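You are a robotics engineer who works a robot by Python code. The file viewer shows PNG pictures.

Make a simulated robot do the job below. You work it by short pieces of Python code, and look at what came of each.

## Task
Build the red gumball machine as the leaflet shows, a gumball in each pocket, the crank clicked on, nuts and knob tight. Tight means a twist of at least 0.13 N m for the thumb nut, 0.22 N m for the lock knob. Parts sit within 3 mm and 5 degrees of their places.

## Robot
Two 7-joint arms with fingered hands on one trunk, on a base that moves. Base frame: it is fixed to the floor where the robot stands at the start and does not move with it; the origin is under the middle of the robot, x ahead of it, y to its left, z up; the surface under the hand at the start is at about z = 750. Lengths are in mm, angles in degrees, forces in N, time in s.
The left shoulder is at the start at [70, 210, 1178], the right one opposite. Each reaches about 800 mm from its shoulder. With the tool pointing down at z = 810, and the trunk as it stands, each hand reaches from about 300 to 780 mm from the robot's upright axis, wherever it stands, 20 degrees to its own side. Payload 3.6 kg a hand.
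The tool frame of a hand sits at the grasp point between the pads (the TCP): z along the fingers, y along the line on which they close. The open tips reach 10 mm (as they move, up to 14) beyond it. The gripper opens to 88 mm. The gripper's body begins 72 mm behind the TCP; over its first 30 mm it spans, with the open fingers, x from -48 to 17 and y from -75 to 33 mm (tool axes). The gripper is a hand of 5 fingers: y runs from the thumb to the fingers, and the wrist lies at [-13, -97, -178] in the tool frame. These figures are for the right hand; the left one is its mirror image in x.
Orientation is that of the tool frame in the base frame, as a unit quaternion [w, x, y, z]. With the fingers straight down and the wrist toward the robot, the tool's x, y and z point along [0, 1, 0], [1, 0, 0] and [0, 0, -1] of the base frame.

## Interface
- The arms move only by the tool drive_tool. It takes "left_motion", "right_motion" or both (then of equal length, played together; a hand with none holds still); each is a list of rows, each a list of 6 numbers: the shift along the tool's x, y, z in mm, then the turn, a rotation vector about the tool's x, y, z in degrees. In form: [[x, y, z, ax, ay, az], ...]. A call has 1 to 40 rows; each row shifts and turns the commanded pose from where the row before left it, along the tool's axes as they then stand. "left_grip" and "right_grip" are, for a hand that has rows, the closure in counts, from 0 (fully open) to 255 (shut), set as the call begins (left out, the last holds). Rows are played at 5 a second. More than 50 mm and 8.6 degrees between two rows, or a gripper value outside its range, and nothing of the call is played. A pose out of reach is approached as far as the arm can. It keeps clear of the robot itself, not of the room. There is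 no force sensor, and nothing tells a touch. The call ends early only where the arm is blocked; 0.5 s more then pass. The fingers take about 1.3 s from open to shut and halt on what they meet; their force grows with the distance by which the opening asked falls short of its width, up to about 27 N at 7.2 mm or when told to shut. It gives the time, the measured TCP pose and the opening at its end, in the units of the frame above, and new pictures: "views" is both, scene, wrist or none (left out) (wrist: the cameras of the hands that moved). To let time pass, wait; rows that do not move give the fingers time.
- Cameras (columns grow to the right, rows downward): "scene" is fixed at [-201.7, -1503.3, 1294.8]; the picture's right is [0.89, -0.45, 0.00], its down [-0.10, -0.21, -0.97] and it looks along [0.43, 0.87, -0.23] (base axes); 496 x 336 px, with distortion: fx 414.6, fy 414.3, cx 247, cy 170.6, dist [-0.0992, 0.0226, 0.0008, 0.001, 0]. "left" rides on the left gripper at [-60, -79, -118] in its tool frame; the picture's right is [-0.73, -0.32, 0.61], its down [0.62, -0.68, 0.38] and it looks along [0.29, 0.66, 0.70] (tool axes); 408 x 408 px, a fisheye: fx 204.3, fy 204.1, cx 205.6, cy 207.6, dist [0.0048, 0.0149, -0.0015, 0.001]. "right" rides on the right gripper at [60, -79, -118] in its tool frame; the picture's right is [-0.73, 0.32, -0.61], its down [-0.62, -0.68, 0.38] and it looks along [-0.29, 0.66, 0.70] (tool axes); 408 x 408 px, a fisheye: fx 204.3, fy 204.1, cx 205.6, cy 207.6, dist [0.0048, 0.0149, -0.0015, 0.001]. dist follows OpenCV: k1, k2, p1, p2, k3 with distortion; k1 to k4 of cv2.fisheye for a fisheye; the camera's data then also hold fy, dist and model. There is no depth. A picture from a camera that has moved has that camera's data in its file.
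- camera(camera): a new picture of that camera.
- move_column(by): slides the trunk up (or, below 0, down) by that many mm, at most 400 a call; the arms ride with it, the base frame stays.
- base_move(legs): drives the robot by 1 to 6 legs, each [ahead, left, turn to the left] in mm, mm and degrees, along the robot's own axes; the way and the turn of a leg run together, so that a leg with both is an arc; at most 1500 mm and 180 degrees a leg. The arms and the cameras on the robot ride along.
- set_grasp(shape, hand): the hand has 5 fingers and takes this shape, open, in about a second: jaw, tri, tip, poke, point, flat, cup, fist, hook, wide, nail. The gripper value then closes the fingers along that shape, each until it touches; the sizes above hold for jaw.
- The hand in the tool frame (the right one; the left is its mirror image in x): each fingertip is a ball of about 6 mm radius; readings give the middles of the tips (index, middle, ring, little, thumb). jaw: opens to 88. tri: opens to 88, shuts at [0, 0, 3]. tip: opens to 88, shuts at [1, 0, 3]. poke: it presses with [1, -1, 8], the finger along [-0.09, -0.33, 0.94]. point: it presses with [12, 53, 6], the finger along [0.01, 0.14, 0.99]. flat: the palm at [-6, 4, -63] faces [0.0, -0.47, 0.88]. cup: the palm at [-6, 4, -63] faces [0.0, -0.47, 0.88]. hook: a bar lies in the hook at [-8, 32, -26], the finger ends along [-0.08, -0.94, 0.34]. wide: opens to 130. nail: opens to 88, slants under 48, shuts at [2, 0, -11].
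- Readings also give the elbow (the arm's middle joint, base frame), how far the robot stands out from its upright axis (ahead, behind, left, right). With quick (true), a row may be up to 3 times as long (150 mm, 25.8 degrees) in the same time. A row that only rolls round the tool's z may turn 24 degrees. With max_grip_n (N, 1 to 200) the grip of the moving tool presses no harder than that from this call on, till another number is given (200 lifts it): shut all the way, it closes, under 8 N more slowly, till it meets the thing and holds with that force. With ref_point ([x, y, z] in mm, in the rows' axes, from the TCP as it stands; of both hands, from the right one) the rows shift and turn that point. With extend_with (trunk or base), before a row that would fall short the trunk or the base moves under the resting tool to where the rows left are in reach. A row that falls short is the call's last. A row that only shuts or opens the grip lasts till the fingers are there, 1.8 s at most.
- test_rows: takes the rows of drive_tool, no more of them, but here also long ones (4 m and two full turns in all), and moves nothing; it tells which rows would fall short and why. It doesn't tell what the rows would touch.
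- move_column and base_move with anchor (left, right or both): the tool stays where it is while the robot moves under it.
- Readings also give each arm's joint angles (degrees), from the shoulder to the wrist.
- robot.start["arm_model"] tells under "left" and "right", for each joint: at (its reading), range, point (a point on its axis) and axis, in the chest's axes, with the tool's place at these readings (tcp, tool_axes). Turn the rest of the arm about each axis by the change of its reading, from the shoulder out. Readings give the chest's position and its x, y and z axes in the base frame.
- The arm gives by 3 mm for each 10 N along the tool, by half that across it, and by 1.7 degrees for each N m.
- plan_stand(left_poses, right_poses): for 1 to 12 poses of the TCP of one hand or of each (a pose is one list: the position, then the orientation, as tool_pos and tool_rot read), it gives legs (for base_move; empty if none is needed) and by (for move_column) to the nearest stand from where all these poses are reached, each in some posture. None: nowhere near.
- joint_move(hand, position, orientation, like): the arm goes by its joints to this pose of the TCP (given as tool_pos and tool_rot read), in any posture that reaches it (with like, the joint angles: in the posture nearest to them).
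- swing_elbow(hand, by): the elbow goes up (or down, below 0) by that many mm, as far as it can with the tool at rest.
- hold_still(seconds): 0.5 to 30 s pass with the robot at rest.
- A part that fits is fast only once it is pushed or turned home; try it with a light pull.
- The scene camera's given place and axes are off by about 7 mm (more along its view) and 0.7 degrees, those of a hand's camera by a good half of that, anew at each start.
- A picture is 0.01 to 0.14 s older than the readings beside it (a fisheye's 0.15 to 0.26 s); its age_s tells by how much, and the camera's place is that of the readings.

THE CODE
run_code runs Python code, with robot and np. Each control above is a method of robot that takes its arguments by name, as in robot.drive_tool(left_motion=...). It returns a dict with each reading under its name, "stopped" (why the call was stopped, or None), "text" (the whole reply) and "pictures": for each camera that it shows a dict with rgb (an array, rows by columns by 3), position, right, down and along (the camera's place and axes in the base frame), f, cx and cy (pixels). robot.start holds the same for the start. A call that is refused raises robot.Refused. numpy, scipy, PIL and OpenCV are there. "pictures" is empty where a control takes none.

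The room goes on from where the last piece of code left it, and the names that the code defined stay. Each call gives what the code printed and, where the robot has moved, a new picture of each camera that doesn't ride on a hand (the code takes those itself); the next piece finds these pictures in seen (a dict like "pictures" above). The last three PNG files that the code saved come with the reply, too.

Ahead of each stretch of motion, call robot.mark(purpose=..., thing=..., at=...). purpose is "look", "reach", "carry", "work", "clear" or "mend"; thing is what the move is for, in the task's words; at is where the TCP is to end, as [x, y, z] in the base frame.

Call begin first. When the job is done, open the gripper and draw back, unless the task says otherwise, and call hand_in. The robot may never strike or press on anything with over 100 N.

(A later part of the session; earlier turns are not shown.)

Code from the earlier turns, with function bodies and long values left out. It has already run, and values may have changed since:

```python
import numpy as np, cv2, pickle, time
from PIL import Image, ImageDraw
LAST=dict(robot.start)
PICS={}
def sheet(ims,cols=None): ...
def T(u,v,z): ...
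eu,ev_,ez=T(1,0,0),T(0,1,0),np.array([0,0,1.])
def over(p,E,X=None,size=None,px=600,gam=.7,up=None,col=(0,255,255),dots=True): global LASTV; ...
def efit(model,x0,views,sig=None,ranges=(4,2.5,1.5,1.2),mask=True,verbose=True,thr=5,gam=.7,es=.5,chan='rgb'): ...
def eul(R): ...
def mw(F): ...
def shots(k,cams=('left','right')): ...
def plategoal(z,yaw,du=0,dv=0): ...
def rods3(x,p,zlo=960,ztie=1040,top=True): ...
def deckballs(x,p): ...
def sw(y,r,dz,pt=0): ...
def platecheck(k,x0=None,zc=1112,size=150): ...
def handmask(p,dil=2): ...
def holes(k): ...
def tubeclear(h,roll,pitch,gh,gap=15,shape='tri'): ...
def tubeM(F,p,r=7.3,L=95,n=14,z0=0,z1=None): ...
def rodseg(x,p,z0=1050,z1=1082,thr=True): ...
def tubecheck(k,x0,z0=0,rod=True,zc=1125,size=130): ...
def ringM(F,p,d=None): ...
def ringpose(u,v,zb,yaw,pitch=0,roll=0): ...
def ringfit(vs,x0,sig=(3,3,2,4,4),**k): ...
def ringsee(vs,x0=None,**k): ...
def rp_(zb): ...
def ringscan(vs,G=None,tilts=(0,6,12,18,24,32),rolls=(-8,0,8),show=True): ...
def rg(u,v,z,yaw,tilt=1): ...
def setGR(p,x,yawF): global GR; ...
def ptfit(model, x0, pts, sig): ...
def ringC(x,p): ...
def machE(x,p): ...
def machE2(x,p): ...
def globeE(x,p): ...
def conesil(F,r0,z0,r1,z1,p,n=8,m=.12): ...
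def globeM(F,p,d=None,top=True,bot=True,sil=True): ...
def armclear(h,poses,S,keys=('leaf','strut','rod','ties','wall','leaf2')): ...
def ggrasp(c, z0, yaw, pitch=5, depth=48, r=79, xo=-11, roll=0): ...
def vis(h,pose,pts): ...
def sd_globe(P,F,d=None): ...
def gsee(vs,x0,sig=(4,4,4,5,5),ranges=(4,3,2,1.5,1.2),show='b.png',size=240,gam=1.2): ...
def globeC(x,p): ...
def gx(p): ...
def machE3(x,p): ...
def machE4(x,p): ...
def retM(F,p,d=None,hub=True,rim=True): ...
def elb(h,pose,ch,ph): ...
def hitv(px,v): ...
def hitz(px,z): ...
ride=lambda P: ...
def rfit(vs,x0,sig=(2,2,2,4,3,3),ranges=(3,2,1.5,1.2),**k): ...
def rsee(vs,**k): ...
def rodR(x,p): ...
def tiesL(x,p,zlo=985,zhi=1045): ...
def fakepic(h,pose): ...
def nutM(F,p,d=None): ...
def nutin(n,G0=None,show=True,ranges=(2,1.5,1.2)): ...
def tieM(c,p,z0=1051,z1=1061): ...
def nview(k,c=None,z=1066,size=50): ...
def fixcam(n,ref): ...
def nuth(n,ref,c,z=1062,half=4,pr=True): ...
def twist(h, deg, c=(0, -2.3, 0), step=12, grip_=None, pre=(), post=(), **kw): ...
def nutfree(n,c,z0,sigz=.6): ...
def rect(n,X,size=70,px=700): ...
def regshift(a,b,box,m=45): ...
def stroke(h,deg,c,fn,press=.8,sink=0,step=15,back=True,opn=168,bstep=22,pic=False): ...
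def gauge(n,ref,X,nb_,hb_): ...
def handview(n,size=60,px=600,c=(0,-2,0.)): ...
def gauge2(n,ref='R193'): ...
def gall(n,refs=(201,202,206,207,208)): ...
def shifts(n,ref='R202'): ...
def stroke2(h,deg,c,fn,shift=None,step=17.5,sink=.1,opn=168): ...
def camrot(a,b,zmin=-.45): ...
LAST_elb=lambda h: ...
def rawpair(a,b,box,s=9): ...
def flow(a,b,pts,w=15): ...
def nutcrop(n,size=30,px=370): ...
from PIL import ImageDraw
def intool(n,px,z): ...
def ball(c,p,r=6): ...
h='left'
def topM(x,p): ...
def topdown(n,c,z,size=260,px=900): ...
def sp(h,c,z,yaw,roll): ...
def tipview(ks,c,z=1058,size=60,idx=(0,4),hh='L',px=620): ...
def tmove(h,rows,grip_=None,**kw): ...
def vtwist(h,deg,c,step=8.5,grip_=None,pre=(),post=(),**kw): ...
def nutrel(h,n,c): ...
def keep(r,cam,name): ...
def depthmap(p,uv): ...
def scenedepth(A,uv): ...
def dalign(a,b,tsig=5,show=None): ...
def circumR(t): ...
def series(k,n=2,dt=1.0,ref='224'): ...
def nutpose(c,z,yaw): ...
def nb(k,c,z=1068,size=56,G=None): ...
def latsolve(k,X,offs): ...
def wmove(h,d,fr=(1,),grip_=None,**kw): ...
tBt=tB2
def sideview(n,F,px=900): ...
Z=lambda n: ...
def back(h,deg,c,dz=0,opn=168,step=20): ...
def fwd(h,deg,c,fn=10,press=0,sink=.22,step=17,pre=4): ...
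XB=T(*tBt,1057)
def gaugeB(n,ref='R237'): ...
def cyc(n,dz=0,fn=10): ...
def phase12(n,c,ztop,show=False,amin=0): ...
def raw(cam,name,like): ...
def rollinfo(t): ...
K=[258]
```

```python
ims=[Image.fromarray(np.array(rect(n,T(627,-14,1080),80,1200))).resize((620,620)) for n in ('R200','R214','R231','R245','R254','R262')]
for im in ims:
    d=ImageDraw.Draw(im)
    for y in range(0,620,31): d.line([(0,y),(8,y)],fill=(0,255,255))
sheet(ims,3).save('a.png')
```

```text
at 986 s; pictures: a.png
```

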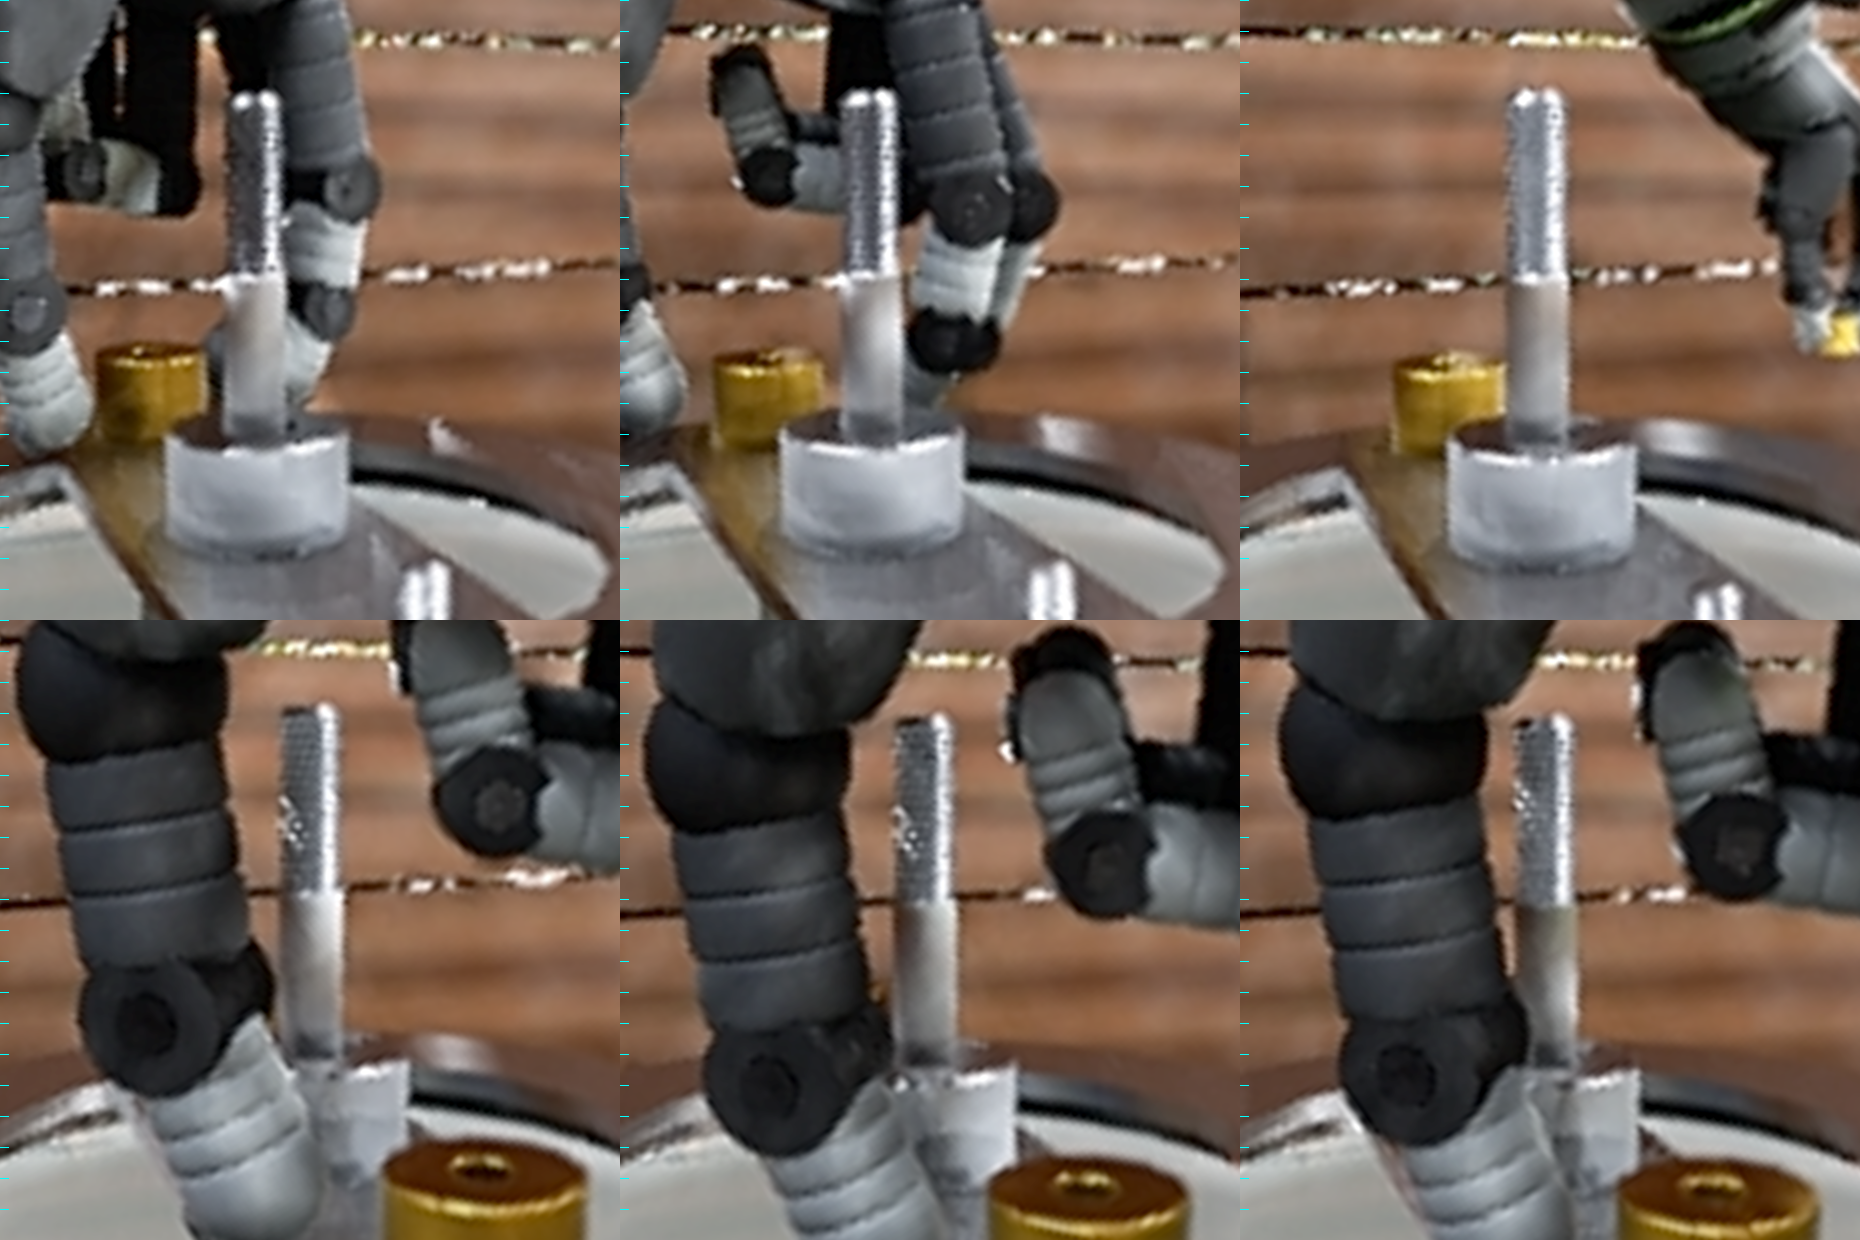

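```python
K=[263]
def gstroke(deg=100,c=(-.3,-.7,0),fn=10,cnt=255,shift=None,step=17,ret=True,pre=5,viewer='R'):
    k=K[0]; n=int(np.ceil(deg/step)); L=h[0].upper()
    tmove(h,([list(shift)+[0,0,0]] if shift is not None else [])+Z(pre)+[[0,0,0,0,0,deg/n]]*n+Z(1),cnt,ref_point=list(c),max_grip_n=fn); shots('%dc'%k)
    tmove(h,Z(1),168); shots('%do'%k)
    if ret: n=int(np.ceil(deg/20)); tmove(h,[[0,0,0,0,0,-deg/n]]*n,ref_point=list(c)); shots(k)
    print(k,rollinfo(PICS['%s%dc'%(L,k)]['tips'])[0]); dalign('L%do'%k,'L%dc'%k); dalign('R%do'%k,'R%dc'%k); K[0]+=1
gstroke(shift=(0,0,-1.3))
print(gaugeB('R263'),phase12('L263o',(629,32.5),1062.7)); nutfree('L263',tBt,1049.2)
tipview(['263c','263o',263],tBt,idx=(0,1,4),size=50)
```

```text
left eul [-130.3   -0.3   -0.2] err tool [ 2.1 -0.2 -3.9] rot [-0.17 -0.32  0.35] gap 2.3 t 989.4 [  79.   26. -103.   83.  121.  -64.  -86.] 
   tips [[-7.9, 8.6, 4.7], [7.6, -2.9, 0.2], [-3.4, -8.0, 1.1]]
left eul [-130.2   -0.3   -0.1] err tool [ 2.6  1.3 -5. ] rot [-0.06 -0.34  0.23] gap 31.3 t 991.5 [  79.   26. -103.   83.  121.  -64.  -86.] 
   tips [[-8.5, 20.5, 2.7], [7.2, 21.0, 2.8], [0.3, -21.0, 1.7]]
left eul [-30.2   0.1   0.1] err tool [-0.   2.7 -4.7] rot [0.09 0.07 0.21] gap 31.1 t 993.7 [ 70.  36. -99. 118.  31. -61.  67.] 
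   tips [[-7.7, 20.2, 3.7], [7.2, 21.0, 2.8], [0.3, -21.0, 1.7]]
263 nut [-1.4  1.5] R 10.3 V 31 thumb 16
L263o L263c rot [-0.085  0.035  0.061] tr [ 0.4 -0.1 -1.4] 28099 sd [0.008 0.007 0.005 0.288 0.176 0.354]
R263o R263c rot [ 0.001  0.011 -0.006] tr [ 0.7 -0.2 -0.2] 12207 sd [0.009 0.004 0.005 0.015 0.017 0.025]
(3.15, (-32, 70, 0.92), (-23, 7, 0.99)) (10.3, 0.102, 0.06, array([628.8,  31.8]))
nut [ 626.5  -63.8 1048.7] in tool [-0.  -2.5 12.2]
at 994 s; pictures: scene, a.png
```

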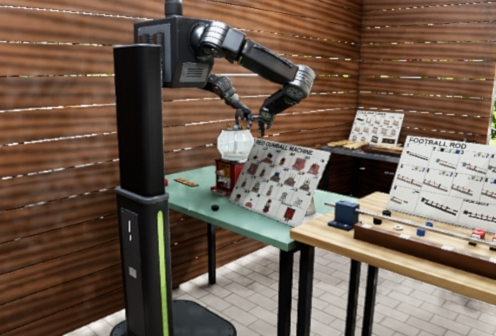

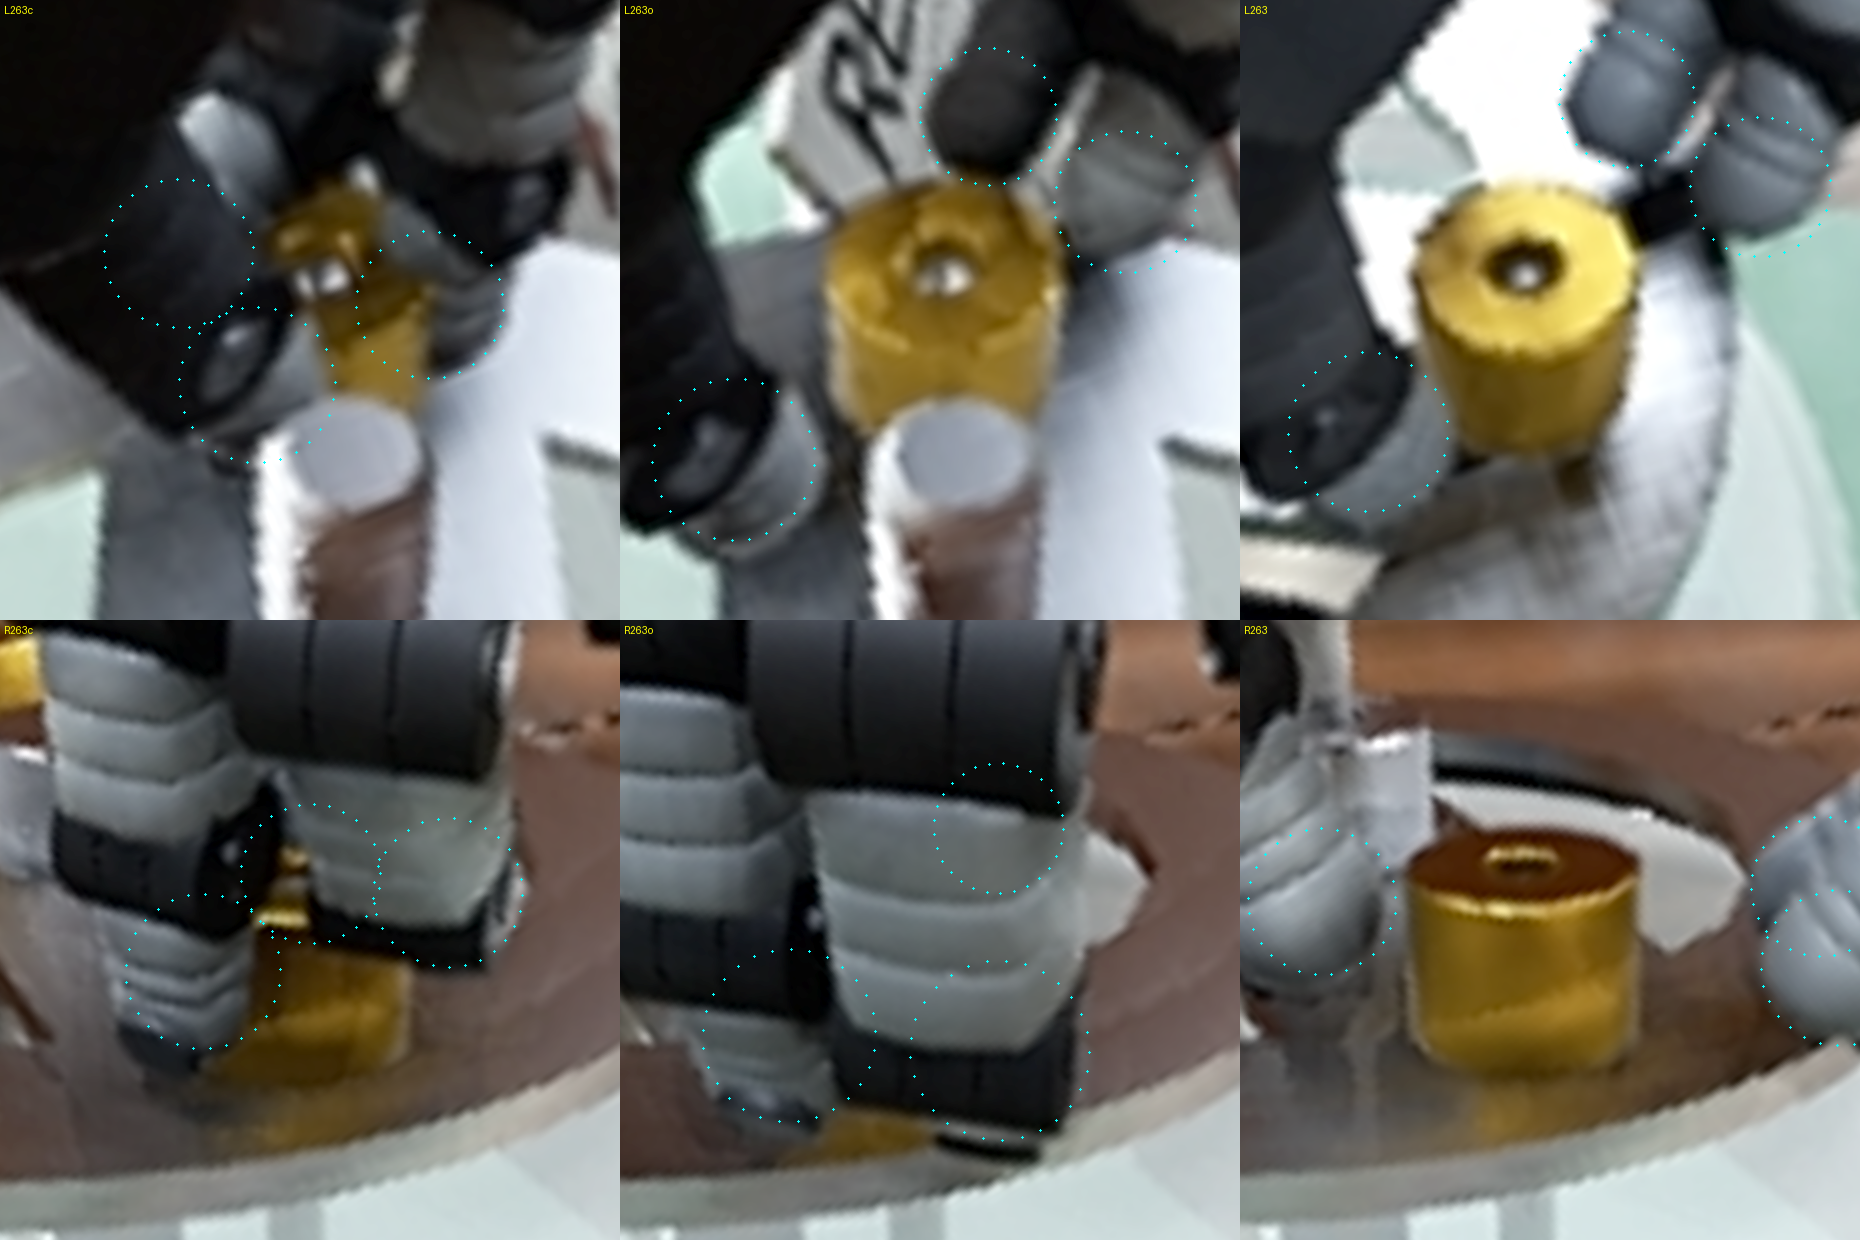

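```python
tmove(h,[[0,-1.2,0,0,0,0]]+Z(6),234,max_grip_n=6); print(rollinfo(LAST['left_fingertips'])[0])
tmove(h,Z(6),max_grip_n=200); print(rollinfo(LAST['left_fingertips'])[0]); shots(264); print(rollinfo(PICS['L264']['tips'])[0])
dalign('L263','L264'); dalign('R263','R264'); tipview([263,264],tBt,idx=(0,1,4),size=50)
```

```text
left eul [-30.2   0.2   0.3] err tool [-2.   1.5 -5.1] rot [0.26 0.22 0.21] gap 13.3 t 996.1 [ 69.  36. -99. 118.  31. -61.  67.] 
   tips [[-6.7, 10.6, 3.5], [7.0, 9.8, 2.4], [0.5, -13.9, 1.5]]
nut [-0.5 -0.9] R 13.1 V 3 thumb -4
left eul [-30.1   0.2   0.3] err tool [-0.5  1.2 -3.9] rot [0.26 0.22 0.05] gap 10.8 t 997.7 [ 69.  37. -99. 118.  31. -62.  67.] 
   tips [[-6.8, 10.3, 3.0], [7.5, 8.6, 2.4], [-0.5, -14.1, 1.6]]
nut [-0.9 -1.2] R 12.9 V 7 thumb -2
nut [-0.9 -1.2] R 12.9 V 7 thumb -2
L263 L264 rot [0.085 0.011 0.007] tr [-1.4  1.3 -0.5] 6150 sd [0.032 0.015 0.022 0.113 0.257 0.313]
R263 R264 rot [-0.039  0.006  0.004] tr [-0.1  0.6  0.1] 13044 sd [0.009 0.004 0.004 0.016 0.016 0.032]
at 998 s; pictures: scene, a.png
```

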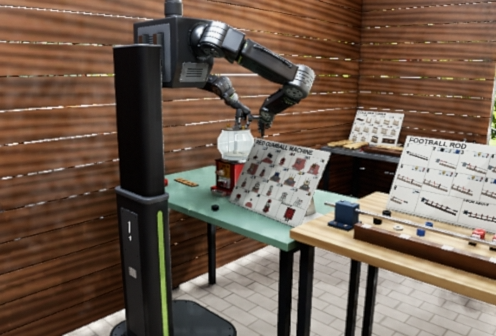

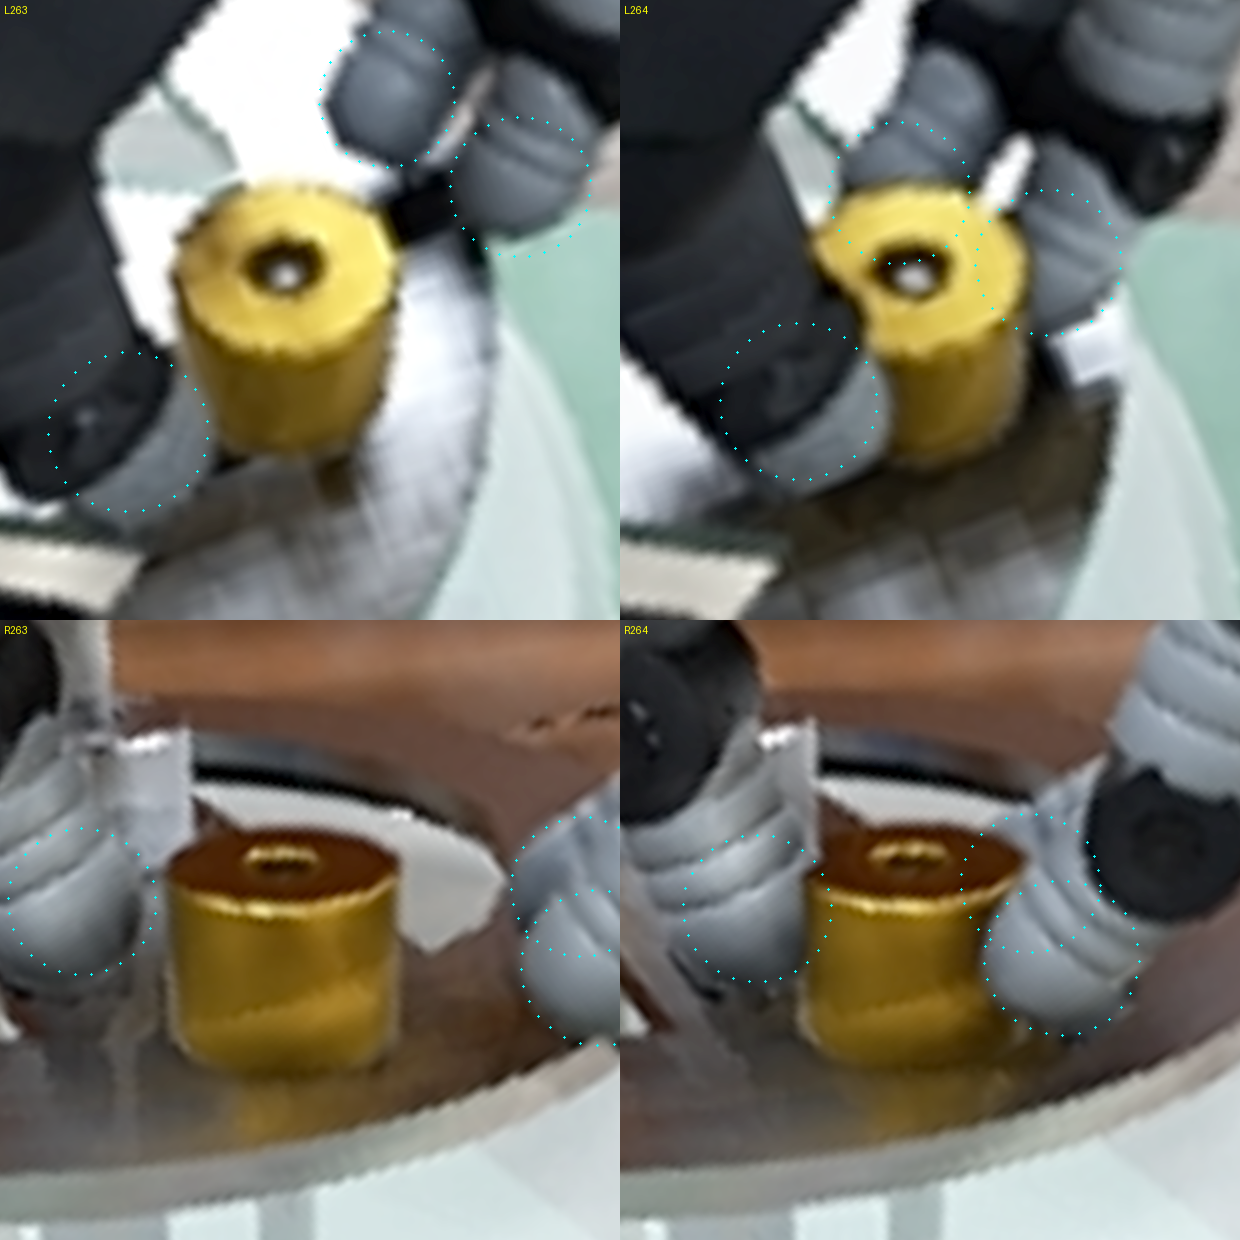

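```python
import inspect
c=[-0.7,-1.2,0]
tmove('left',[[0,0,0,0,0,7.5]]*2+Z(1),ref_point=c); print(rollinfo(LAST['left_fingertips'])[0]); shots(265)
dalign('R264','R265')
```

```text
left eul [-44.8   0.2   0.3] err tool [ 0.6  0.9 -4.2] rot [ 0.29  0.18 -0.18] gap 10.8 t 999.4 [  74.   38. -103.  116.   39.  -49.   51.] 
   tips [[-7.4, 11.0, 4.0], [8.1, 8.6, 2.0], [-3.6, -13.5, 2.0]]
nut [-1.3 -0.6] R 13.1 V 9 thumb 10
R264 R265 rot [-0.008  0.008 -0.005] tr [ 0.3 -0.  -0.1] 13122 sd [0.009 0.003 0.004 0.016 0.016 0.031]
at 1000 s; pictures: scene
```

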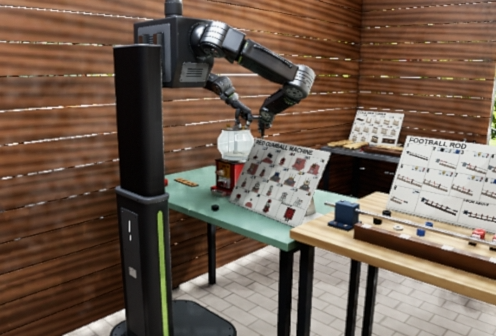

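```python
tmove('left',[[0,0,0,0,0,7.5]]*2+Z(1),ref_point=c); print(rollinfo(LAST['left_fingertips'])[0]); shots(266)
dalign('R264','R266')
tipview([264,265,266],(626,-64.3,1058)) if False else None
```

```text
left eul [-60.1  -0.2   0.4] err tool [ 2.2  0.9 -5.1] rot [ 0.35 -0.22  0.11] gap 10.4 t 1001.1 [  80.   38. -109.  112.   54.  -36.   29.] 
   tips [[-6.3, 11.1, 3.2], [8.1, 7.0, 2.3], [1.7, -11.7, 1.5]]
nut [-1.7 -0.1] R 12.1 V 16 thumb -16
R264 R266 rot [-0.012  0.013 -0.003] tr [ 0.5  0.2 -0.2] 13122 sd [0.01  0.004 0.005 0.017 0.017 0.036]
at 1002 s; pictures: scene
```

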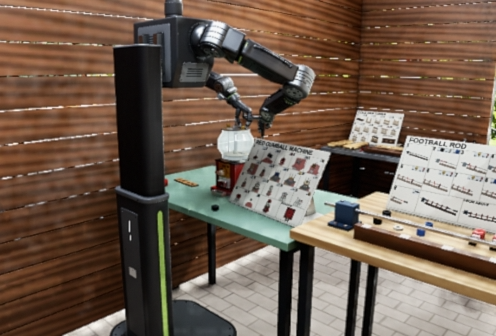

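```python
tipview([264,265,266],(626,-64.3),idx=(0,1,4),size=70,px=600)
for i in range(4):
    r=robot.camera(camera='left'); print(r.get('t'), r.get('left_fingertips'), r['text'][:100])
```

```text
None None taken
None None taken
None None taken
None None taken
at 1002 s; pictures: a.png
```

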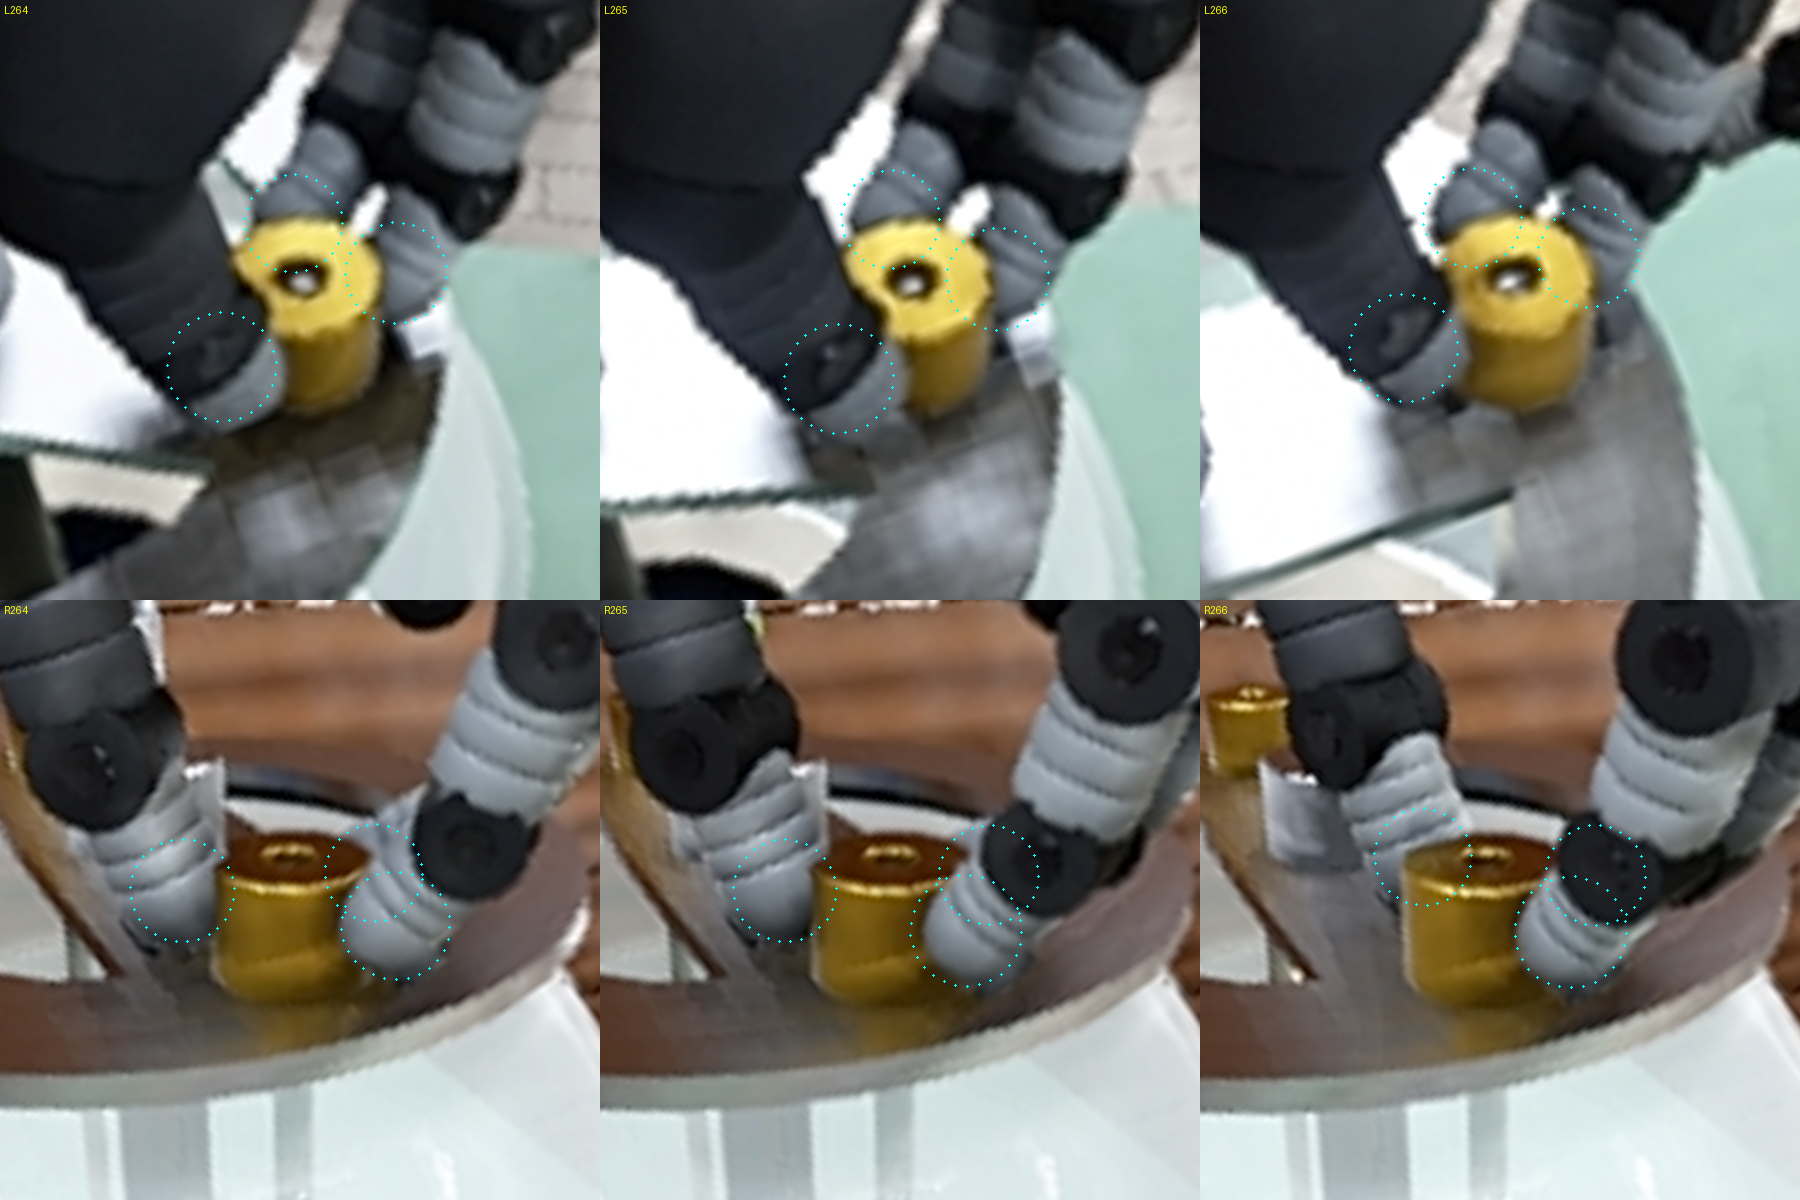

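```python
print(list(PICS['L266'].keys()))
for n,p in PICS.items():
    if n[0] in 'LR' and 'tips' in p:
        t=np.array(p['tips'])
        if t.shape==(5,3):
            g=(t[0,1]-t[4,1])
            try: k=int(''.join(ch_ for ch_ in n if ch_.isdigit()))
            except: continue
            if k>=150 and g<30:
                print(n,t[[0,1,4]].tolist(),rollinfo(t)[0], np.round(eul(p['toolb'][1])))
```

```text
-0. ] R 14.8 V 0 thumb -3 [59. -1. -0.]
R178 [[6.5, 13.0, 3.4], [-7.5, 13.0, 3.1], [0.2, -14.8, 2.2]] nut [-0.5 -0. ] R 14.8 V 0 thumb -3 [59. -1. -0.]
R179 [[6.5, 13.0, 3.4], [-7.4, 11.9, 3.1], [0.2, -14.8, 2.2]] nut [ 0.6 -0.3] R 14.5 V -5 thumb 2 [59. -1. -1.]
R180 [[6.5, 13.0, 3.4], [-7.4, 11.9, 3.1], [0.2, -14.8, 2.2]] nut [ 0.6 -0.3] R 14.5 V -5 thumb 2 [59. -1. -0.]
R181 [[6.5, 13.0, 3.4], [-7.4, 11.9, 3.1], [0.2, -14.8, 2.2]] nut [ 0.6 -0.3] R 14.5 V -5 thumb 2 [59. -1. -1.]
L184 [[-7.6, 9.6, 2.5], [7.3, 7.8, 2.8], [-0.3, -15.3, 2.1]] nut [-1.5 -2.1] R 13.2 V 7 thumb -5 [-35.  -0.  -0.]
L185 [[-6.9, 9.5, 2.2], [8.4, 8.0, 2.8], [-0.3, -15.3, 2.1]] nut [-0.3 -2. ] R 13.3 V 6 thumb 0 [-15.  -0.  -0.]
L186 [[-6.9, 9.5, 2.2], [8.4, 8.0, 2.8], [-0.3, -15.3, 2.1]] nut [-0.3 -2. ] R 13.3 V 6 thumb 0 [-15.  -0.  -0.]
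L187 [[-6.9, 9.5, 2.2], [8.4, 8.0, 2.8], [-0.3, -15.3, 2.1]] nut [-0.3 -2. ] R 13.3 V 6 thumb 0 [-15.  -0.  -0.]
L188 [[-6.9, 9.5, 2.2], [8.4, 8.0, 2.8], [-0.3, -15.3, 2.1]] nut [-0.3 -2. ] R 13.3 V 6 thumb 0 [-15.  -0.  -0.]
L189 [[-7.9, 7.9, 2.8], [8.4, 8.0, 2.8], [-0.6, -15.5, 1.6]] nut [ 0.3 -2.4] R 13.2 V -0 thumb 4 [-15.  -0.  -0.]
L190 [[-7.9, 7.9, 2.8], [7.5, 8.5, 2.5], [0.0, -14.0, 2.3]] nut [ 0.2 -1.6] R 12.4 V -2 thumb 1 [-62.   0.   0.]
L194p [[-7.1, 7.7, 3.1], [7.1, 8.1, 3.3], [-0.9, -15.5, 2.5]] nut [ 0.3 -2.8] R 12.8 V -2 thumb 5 [25.  0. -0.]
L203c [[-6.9, 8.0, 3.9], [8.2, 8.2, 2.7], [0.1, -14.0, 2.0]] nut [ 0.8 -1.7] R 12.3 V -1 thumb 3 [-62.  -0.  -0.]
L204c [[-7.8, 8.9, 3.2], [7.9, 10.3, 2.1], [0.4, -13.7, 1.2]] nut [ 1.  -0.7] R 13.0 V -5 thumb 3 [-62.   0.  -0.]
L205c [[-8.8, 7.3, 3.4], [7.2, 10.1, 2.9], [-1.9, -12.3, 1.5]] nut [ 0.8 -0.3] R 12.3 V -10 thumb 13 [-62.   0.   0.]
L206b [[-8.4, 6.7, 3.4], [7.2, 9.5, 3.6], [1.1, -14.1, 1.9]] nut [ 1.1 -1.5] R 12.6 V -10 thumb 0 [-20.  -0.  -0.]
L206c [[-8.8, 6.2, 2.7], [9.7, 8.4, 2.8], [0.0, -14.1, 2.1]] nut [ 1.5 -1.4] R 12.8 V -7 thumb 7 [-62.  -0.  -0.]
L207c [[-7.0, 6.7, 3.2], [6.8, 11.5, 2.7], [0.6, -12.5, 2.4]] nut [ 3.2 -0.4] R 12.4 V -19 thumb 12 [-62.  -0.   0.]
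L208c [[-6.1, 6.4, 1.6], [9.3, 10.6, 2.9], [-1.2, -12.0, 1.6]] nut [ 4.1 -0.7] R 12.5 V -15 thumb 25 [-62.   0.   0.]
L209a [[-9.7, 6.6, 3.2], [11.4, 8.5, 1.7], [-1.4, -11.2, 1.9]] nut [1.4 1. ] R 12.5 V -5 thumb 13 [25. -0.  0.]
L209b [[-8.8, 6.9, 3.2], [7.2, 10.0, 3.5], [-0.3, -10.1, 2.3]] nut [0.6 1. ] R 11.1 V -11 thumb 5 [-5.  0. -0.]
L209c [[-7.8, 8.7, 3.3], [8.4, 9.6, 2.5], [1.7, -11.1, 1.1]] nut [0.8 0.6] R 11.8 V -3 thumb -4 [-35.   0.  -0.]
L209d [[-7.8, 8.7, 3.3], [8.4, 9.6, 2.5], [0.7, -11.1, 2.4]] nut [0.8 0.7] R 11.8 V -3 thumb 0 [-62.  -0.   0.]
L210c [[-8.2, 4.7, 3.3], [7.6, 9.6, 3.2], [-5.2, -7.5, 1.0]] nut [1.7 0.7] R 10.7 V -17 thumb 40 [-62.   0.  -0.]
L211c [[-6.7, 7.6, 2.5], [8.8, 8.7, 4.1], [-8.1, -6.9, 1.3]] nut [ 1.7 -0.5] R 11.7 V -4 thumb 57 [-62.   0.   0.]
L212c [[-6.9, 9.2, 3.6], [7.9, 6.2, 1.6], [-4.6, -8.1, 1.5]] nut [-0.8  1.2] R 10.0 V 11 thumb 22 [-62.   0.  -0.]
L213c [[-8.6, 8.8, 3.3], [7.8, 0.2, 0.1], [-9.6, -5.0, -0.5]] nut [-2.   1.4] R 9.9 V 28 thumb 50 [-62.   1.  -0.]
L214c [[-8.5, 7.1, 4.7], [6.9, 3.1, 2.1], [-6.7, -11.2, 1.5]] nut [-2.5 -1.6] R 10.5 V 14 thumb 24 [-17.   0.  -0.]
L215c [[-6.3, -5.0, 0.8], [9.0, -10.9, -4.2], [-0.2, 1.7, -0.3]] nut [ 2.  -6.4] R 8.4 V 21 thumb 165 [-61.  -0.   0.]
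L215d [[-3.7, -7.9, -0.6], [9.1, -12.7, -4.8], [0.0, 5.1, -0.9]] nut [ 5.3 -3.4] R 10.0 V 21 thumb 148 [-61.   0.  -0.]
L216 [[-5.6, -2.9, 2.1], [8.0, -7.1, -1.9], [0.6, 3.0, -0.2]] nut [ 1.5 -4.1] R 7.2 V 17 thumb 173 [-61.   0.   0.]
L220 [[-0.9, 4.0, 4.3], [7.8, -1.8, -48.1], [0.5, -14.1, 1.7]] nut [-0.7 -5.1] R 9.1 V 34 thumb -8 [ 20. -65.  -0.]
L221a [[-2.2, 1.7, 3.5], [7.0, -2.0, -49.0], [-0.8, -12.1, 2.7]] nut [ 0.4 -5. ] R 7.2 V 22 thumb 10 [ -5. -65.  -0.]
L221 [[-2.2, 1.7, 3.5], [7.0, -2.0, -49.0], [-0.8, -12.1, 2.7]] nut [ 0.4 -5. ] R 7.2 V 22 thumb 10 [ -5. -65.  -0.]
L225 [[-1.7, 6.2, 3.6], [7.1, -3.2, -41.2], [-0.7, -14.2, 2.2]] nut [-3.3 -4.1] R 10.4 V 47 thumb -14 [ 20. -65.   0.]
L225a [[-2.8, 4.7, 4.4], [7.5, -2.6, -48.2], [-2.1, -14.6, 2.9]] nut [-1.9 -4.9] R 9.7 V 35 thumb 1 [ 21. -65.   1.]
L225b [[-2.8, 4.7, 4.4], [7.5, -2.6, -48.2], [0.2, -11.6, 1.3]] nut [-0.8 -3.4] R 8.3 V 35 thumb -7 [ 20. -65.  -0.]
L226 [[-2.0, -1.6, 2.1], [7.9, -2.9, -42.6], [0.0, -9.2, 2.3]] nut [ 2.7 -4.4] R 5.5 V 7 thumb 29 [ 20. -65.  -0.]
L230 [[-6.7, 11.3, 3.4], [6.9, 9.9, 4.5], [-0.7, -14.2, 2.7]] nut [-1.1 -0.8] R 13.4 V 6 thumb -2 [20. -0. -0.]
L231 [[-6.7, 11.3, 3.4], [6.9, 9.9, 4.5], [0.1, -14.0, 2.6]] nut [-1.1 -0.8] R 13.3 V 6 thumb -5 [20. -0. -0.]
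L232 [[-6.7, 11.3, 3.4], [6.9, 9.9, 4.5], [0.1, -14.0, 2.6]] nut [-1.1 -0.8] R 13.3 V 6 thumb -5 [-30.  -0.   0.]
L233 [[-6.7, 11.3, 3.4], [6.9, 9.9, 4.5], [0.1, -14.0, 2.6]] nut [-1.1 -0.8] R 13.3 V 6 thumb -5 [-30.  -0.   0.]
L234 [[-6.7, 11.3, 3.4], [6.7, 9.5, 2.9], [0.1, -14.0, 2.6]] nut [-1.5 -0.9] R 13.2 V 8 thumb -7 [-30.  -0.   0.]
L235 [[-6.7, 11.3, 3.4], [6.7, 9.5, 2.9], [0.1, -14.0, 2.6]] nut [-1.5 -0.9] R 13.2 V 8 thumb -7 [-30.  -0.   0.]
L236 [[-8.0, 10.9, 1.9], [7.7, 8.8, 2.4], [-0.8, -13.8, 3.3]] nut [-1.6 -0.6] R 13.2 V 8 thumb -3 [-130.   -0.   -0.]
L240c [[-7.7, 8.6, 5.0], [7.1, 7.9, 2.8], [-1.0, -13.6, 2.7]] nut [-0.8 -1.4] R 12.2 V 3 thumb 1 [-130.   -0.   -0.]
L241c [[-8.4, 10.0, 3.2], [6.8, 9.7, 3.1], [-0.2, -14.1, 1.5]] nut [-1.  -0.9] R 13.2 V 1 thumb -3 [-130.   -0.   -0.]
L242c [[-7.5, 9.7, 2.5], [8.5, 7.5, 2.4], [0.1, -13.9, 2.0]] nut [-0.8 -1.2] R 12.8 V 8 thumb -4 [-130.   -0.   -0.]
L243c [[-8.0, 8.8, 3.5], [7.5, 8.3, 2.7], [0.2, -13.7, 2.9]] nut [-0.6 -1.2] R 12.5 V 2 thumb -4 [-130.   -0.   -0.]
L244c [[-8.5, 9.9, 4.5], [6.8, 9.7, 2.9], [-1.0, -13.0, 2.5]] nut [-1.  -0.3] R 12.7 V 1 thumb 0 [-130.   -0.   -0.]
L245c [[-7.4, 10.0, 2.9], [6.1, 10.1, 3.2], [-1.0, -13.7, 2.8]] nut [-0.6 -0.9] R 12.8 V -0 thumb 2 [-130.   -0.   -0.]
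L246c [[-8.1, 9.8, 3.0], [7.9, 9.6, 2.9], [0.2, -14.5, 1.4]] nut [-0.2 -1.1] R 13.4 V 1 thumb -2 [-130.   -0.   -0.]
L247c [[-8.3, 10.0, 2.6], [7.1, 9.5, 4.4], [1.3, -15.3, 2.6]] nut [-1.  -1.7] R 13.8 V 2 thumb -10 [-130.   -0.   -0.]
L248c [[-7.8, 8.7, 2.8], [8.2, 8.5, 3.3], [-0.1, -13.6, 2.5]] nut [ 0.1 -1.1] R 12.5 V 1 thumb 1 [-130.   -0.   -0.]
L249c [[-7.7, 9.1, 4.1], [6.9, 10.5, 3.1], [-0.9, -14.0, 2.3]] nut [ 0.6 -1. ] R 13.1 V -5 thumb 7 [-130.   -0.   -0.]
L250c [[-7.5, 8.2, 3.5], [6.9, 9.9, 2.3], [-0.1, -15.0, 2.1]] nut [ 1.  -1.9] R 13.2 V -7 thumb 5 [-130.   -0.   -0.]
L251c [[-8.5, 9.6, 3.4], [7.6, 5.7, 2.1], [-3.2, -8.9, 2.2]] nut [-1.9  1.5] R 10.4 V 13 thumb 7 [-130.   -0.   -0.]
L252c [[-7.5, 7.7, 3.6], [8.4, 4.6, 2.0], [-0.4, -8.8, 2.6]] nut [-0.6  0.9] R 9.7 V 11 thumb -1 [-130.   -0.   -0.]
L253 [[-7.1, 9.5, 3.8], [7.9, 8.1, 3.6], [0.1, -16.1, 2.0]] nut [-0.7 -2.5] R 13.6 V 5 thumb -3 [-30.   0.   0.]
L255 [[-8.3, 9.2, 2.4], [7.6, 4.0, 1.6], [0.8, -10.4, 2.7]] nut [-2.5 -0. ] R 10.9 V 18 thumb -18 [-30.   0.   0.]
L256 [[-8.2, 9.9, 3.8], [6.9, 8.5, 4.5], [1.8, -11.2, 2.6]] nut [-1.5  0.2] R 11.8 V 5 thumb -16 [-30.   0.   0.]
L257 [[-7.8, 9.5, 4.4], [6.8, 8.3, 2.9], [0.2, -11.4, 2.8]] nut [-1.2  0. ] R 11.5 V 5 thumb -7 [-55.  -0.   0.]
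L258 [[-7.3, 10.4, 3.7], [8.3, 7.7, 2.6], [0.7, -10.6, 1.6]] nut [-0.9  0.8] R 11.5 V 10 thumb -8 [-80.  -0.   0.]
L259 [[-8.3, 9.5, 3.5], [7.8, 6.1, 1.9], [1.1, -7.8, 3.3]] nut [-1.5  2. ] R 10.1 V 12 thumb -15 [-105.   -0.    0.]
L260 [[-8.0, 11.1, 4.7], [7.3, 7.4, 2.9], [1.3, -9.8, 3.7]] nut [-2.3  1.1] R 11.5 V 14 thumb -18 [-130.   -1.   -0.]
L263c [[-9.4, 8.0, 4.4], [8.2, -2.4, 0.3], [-4.3, -8.4, 1.9]] nut [-1.4  1.5] R 10.3 V 31 thumb 16 [-130.   -0.   -0.]
L264 [[-6.8, 10.3, 3.0], [7.5, 8.6, 2.4], [-0.5, -14.1, 1.6]] nut [-0.9 -1.2] R 12.9 V 7 thumb -2 [-30.   0.   0.]
L265 [[-7.6, 9.2, 2.4], [8.1, 8.6, 2.0], [-2.5, -13.7, 2.4]] nut [-0.1 -1.2] R 12.8 V 2 thumb 11 [-45.   0.   0.]
L266 [[-6.3, 11.1, 3.2], [8.1, 7.0, 2.3], [1.5, -13.6, 1.9]] nut [-2.  -1.1] R 13.0 V 16 thumb -16 [-60.  -0.   0.]
at 1002 s; pictures: none, as the robot has not moved
```

```python
tipview(['253','255','257','259'],(626,-64.3),idx=(0,1,4),size=60,px=470); Image.open('a.png').save('b.png')
tipview(['250c','251c','252c','263c'],(626,-64.3),idx=(0,1,4),size=60,px=470)
```

```text
Traceback (most recent call last):
  File "code488", line 3, in <module>
    tipview(['250c','251c','252c','263c'],(626,-64.3),idx=(0,1,4),size=60,px=470)
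    ~~~~~~~^^^^^^^^^^^^^^^^^^^^^^^^^^^^^^^^^^^^^^^^^^^^^^^^^^^^^^^^^^^^^^^^^^^^^^
  File "code435", line 12, in tipview
    p=PICS[n]; cs=[ball(W(F,np.array(t,float)),p) for t in np.array(pl_['tips'])[list(idx)]]
      ~~~~^^^
KeyError: 'R250c'
at 1002 s; pictures: a.png, b.png
```

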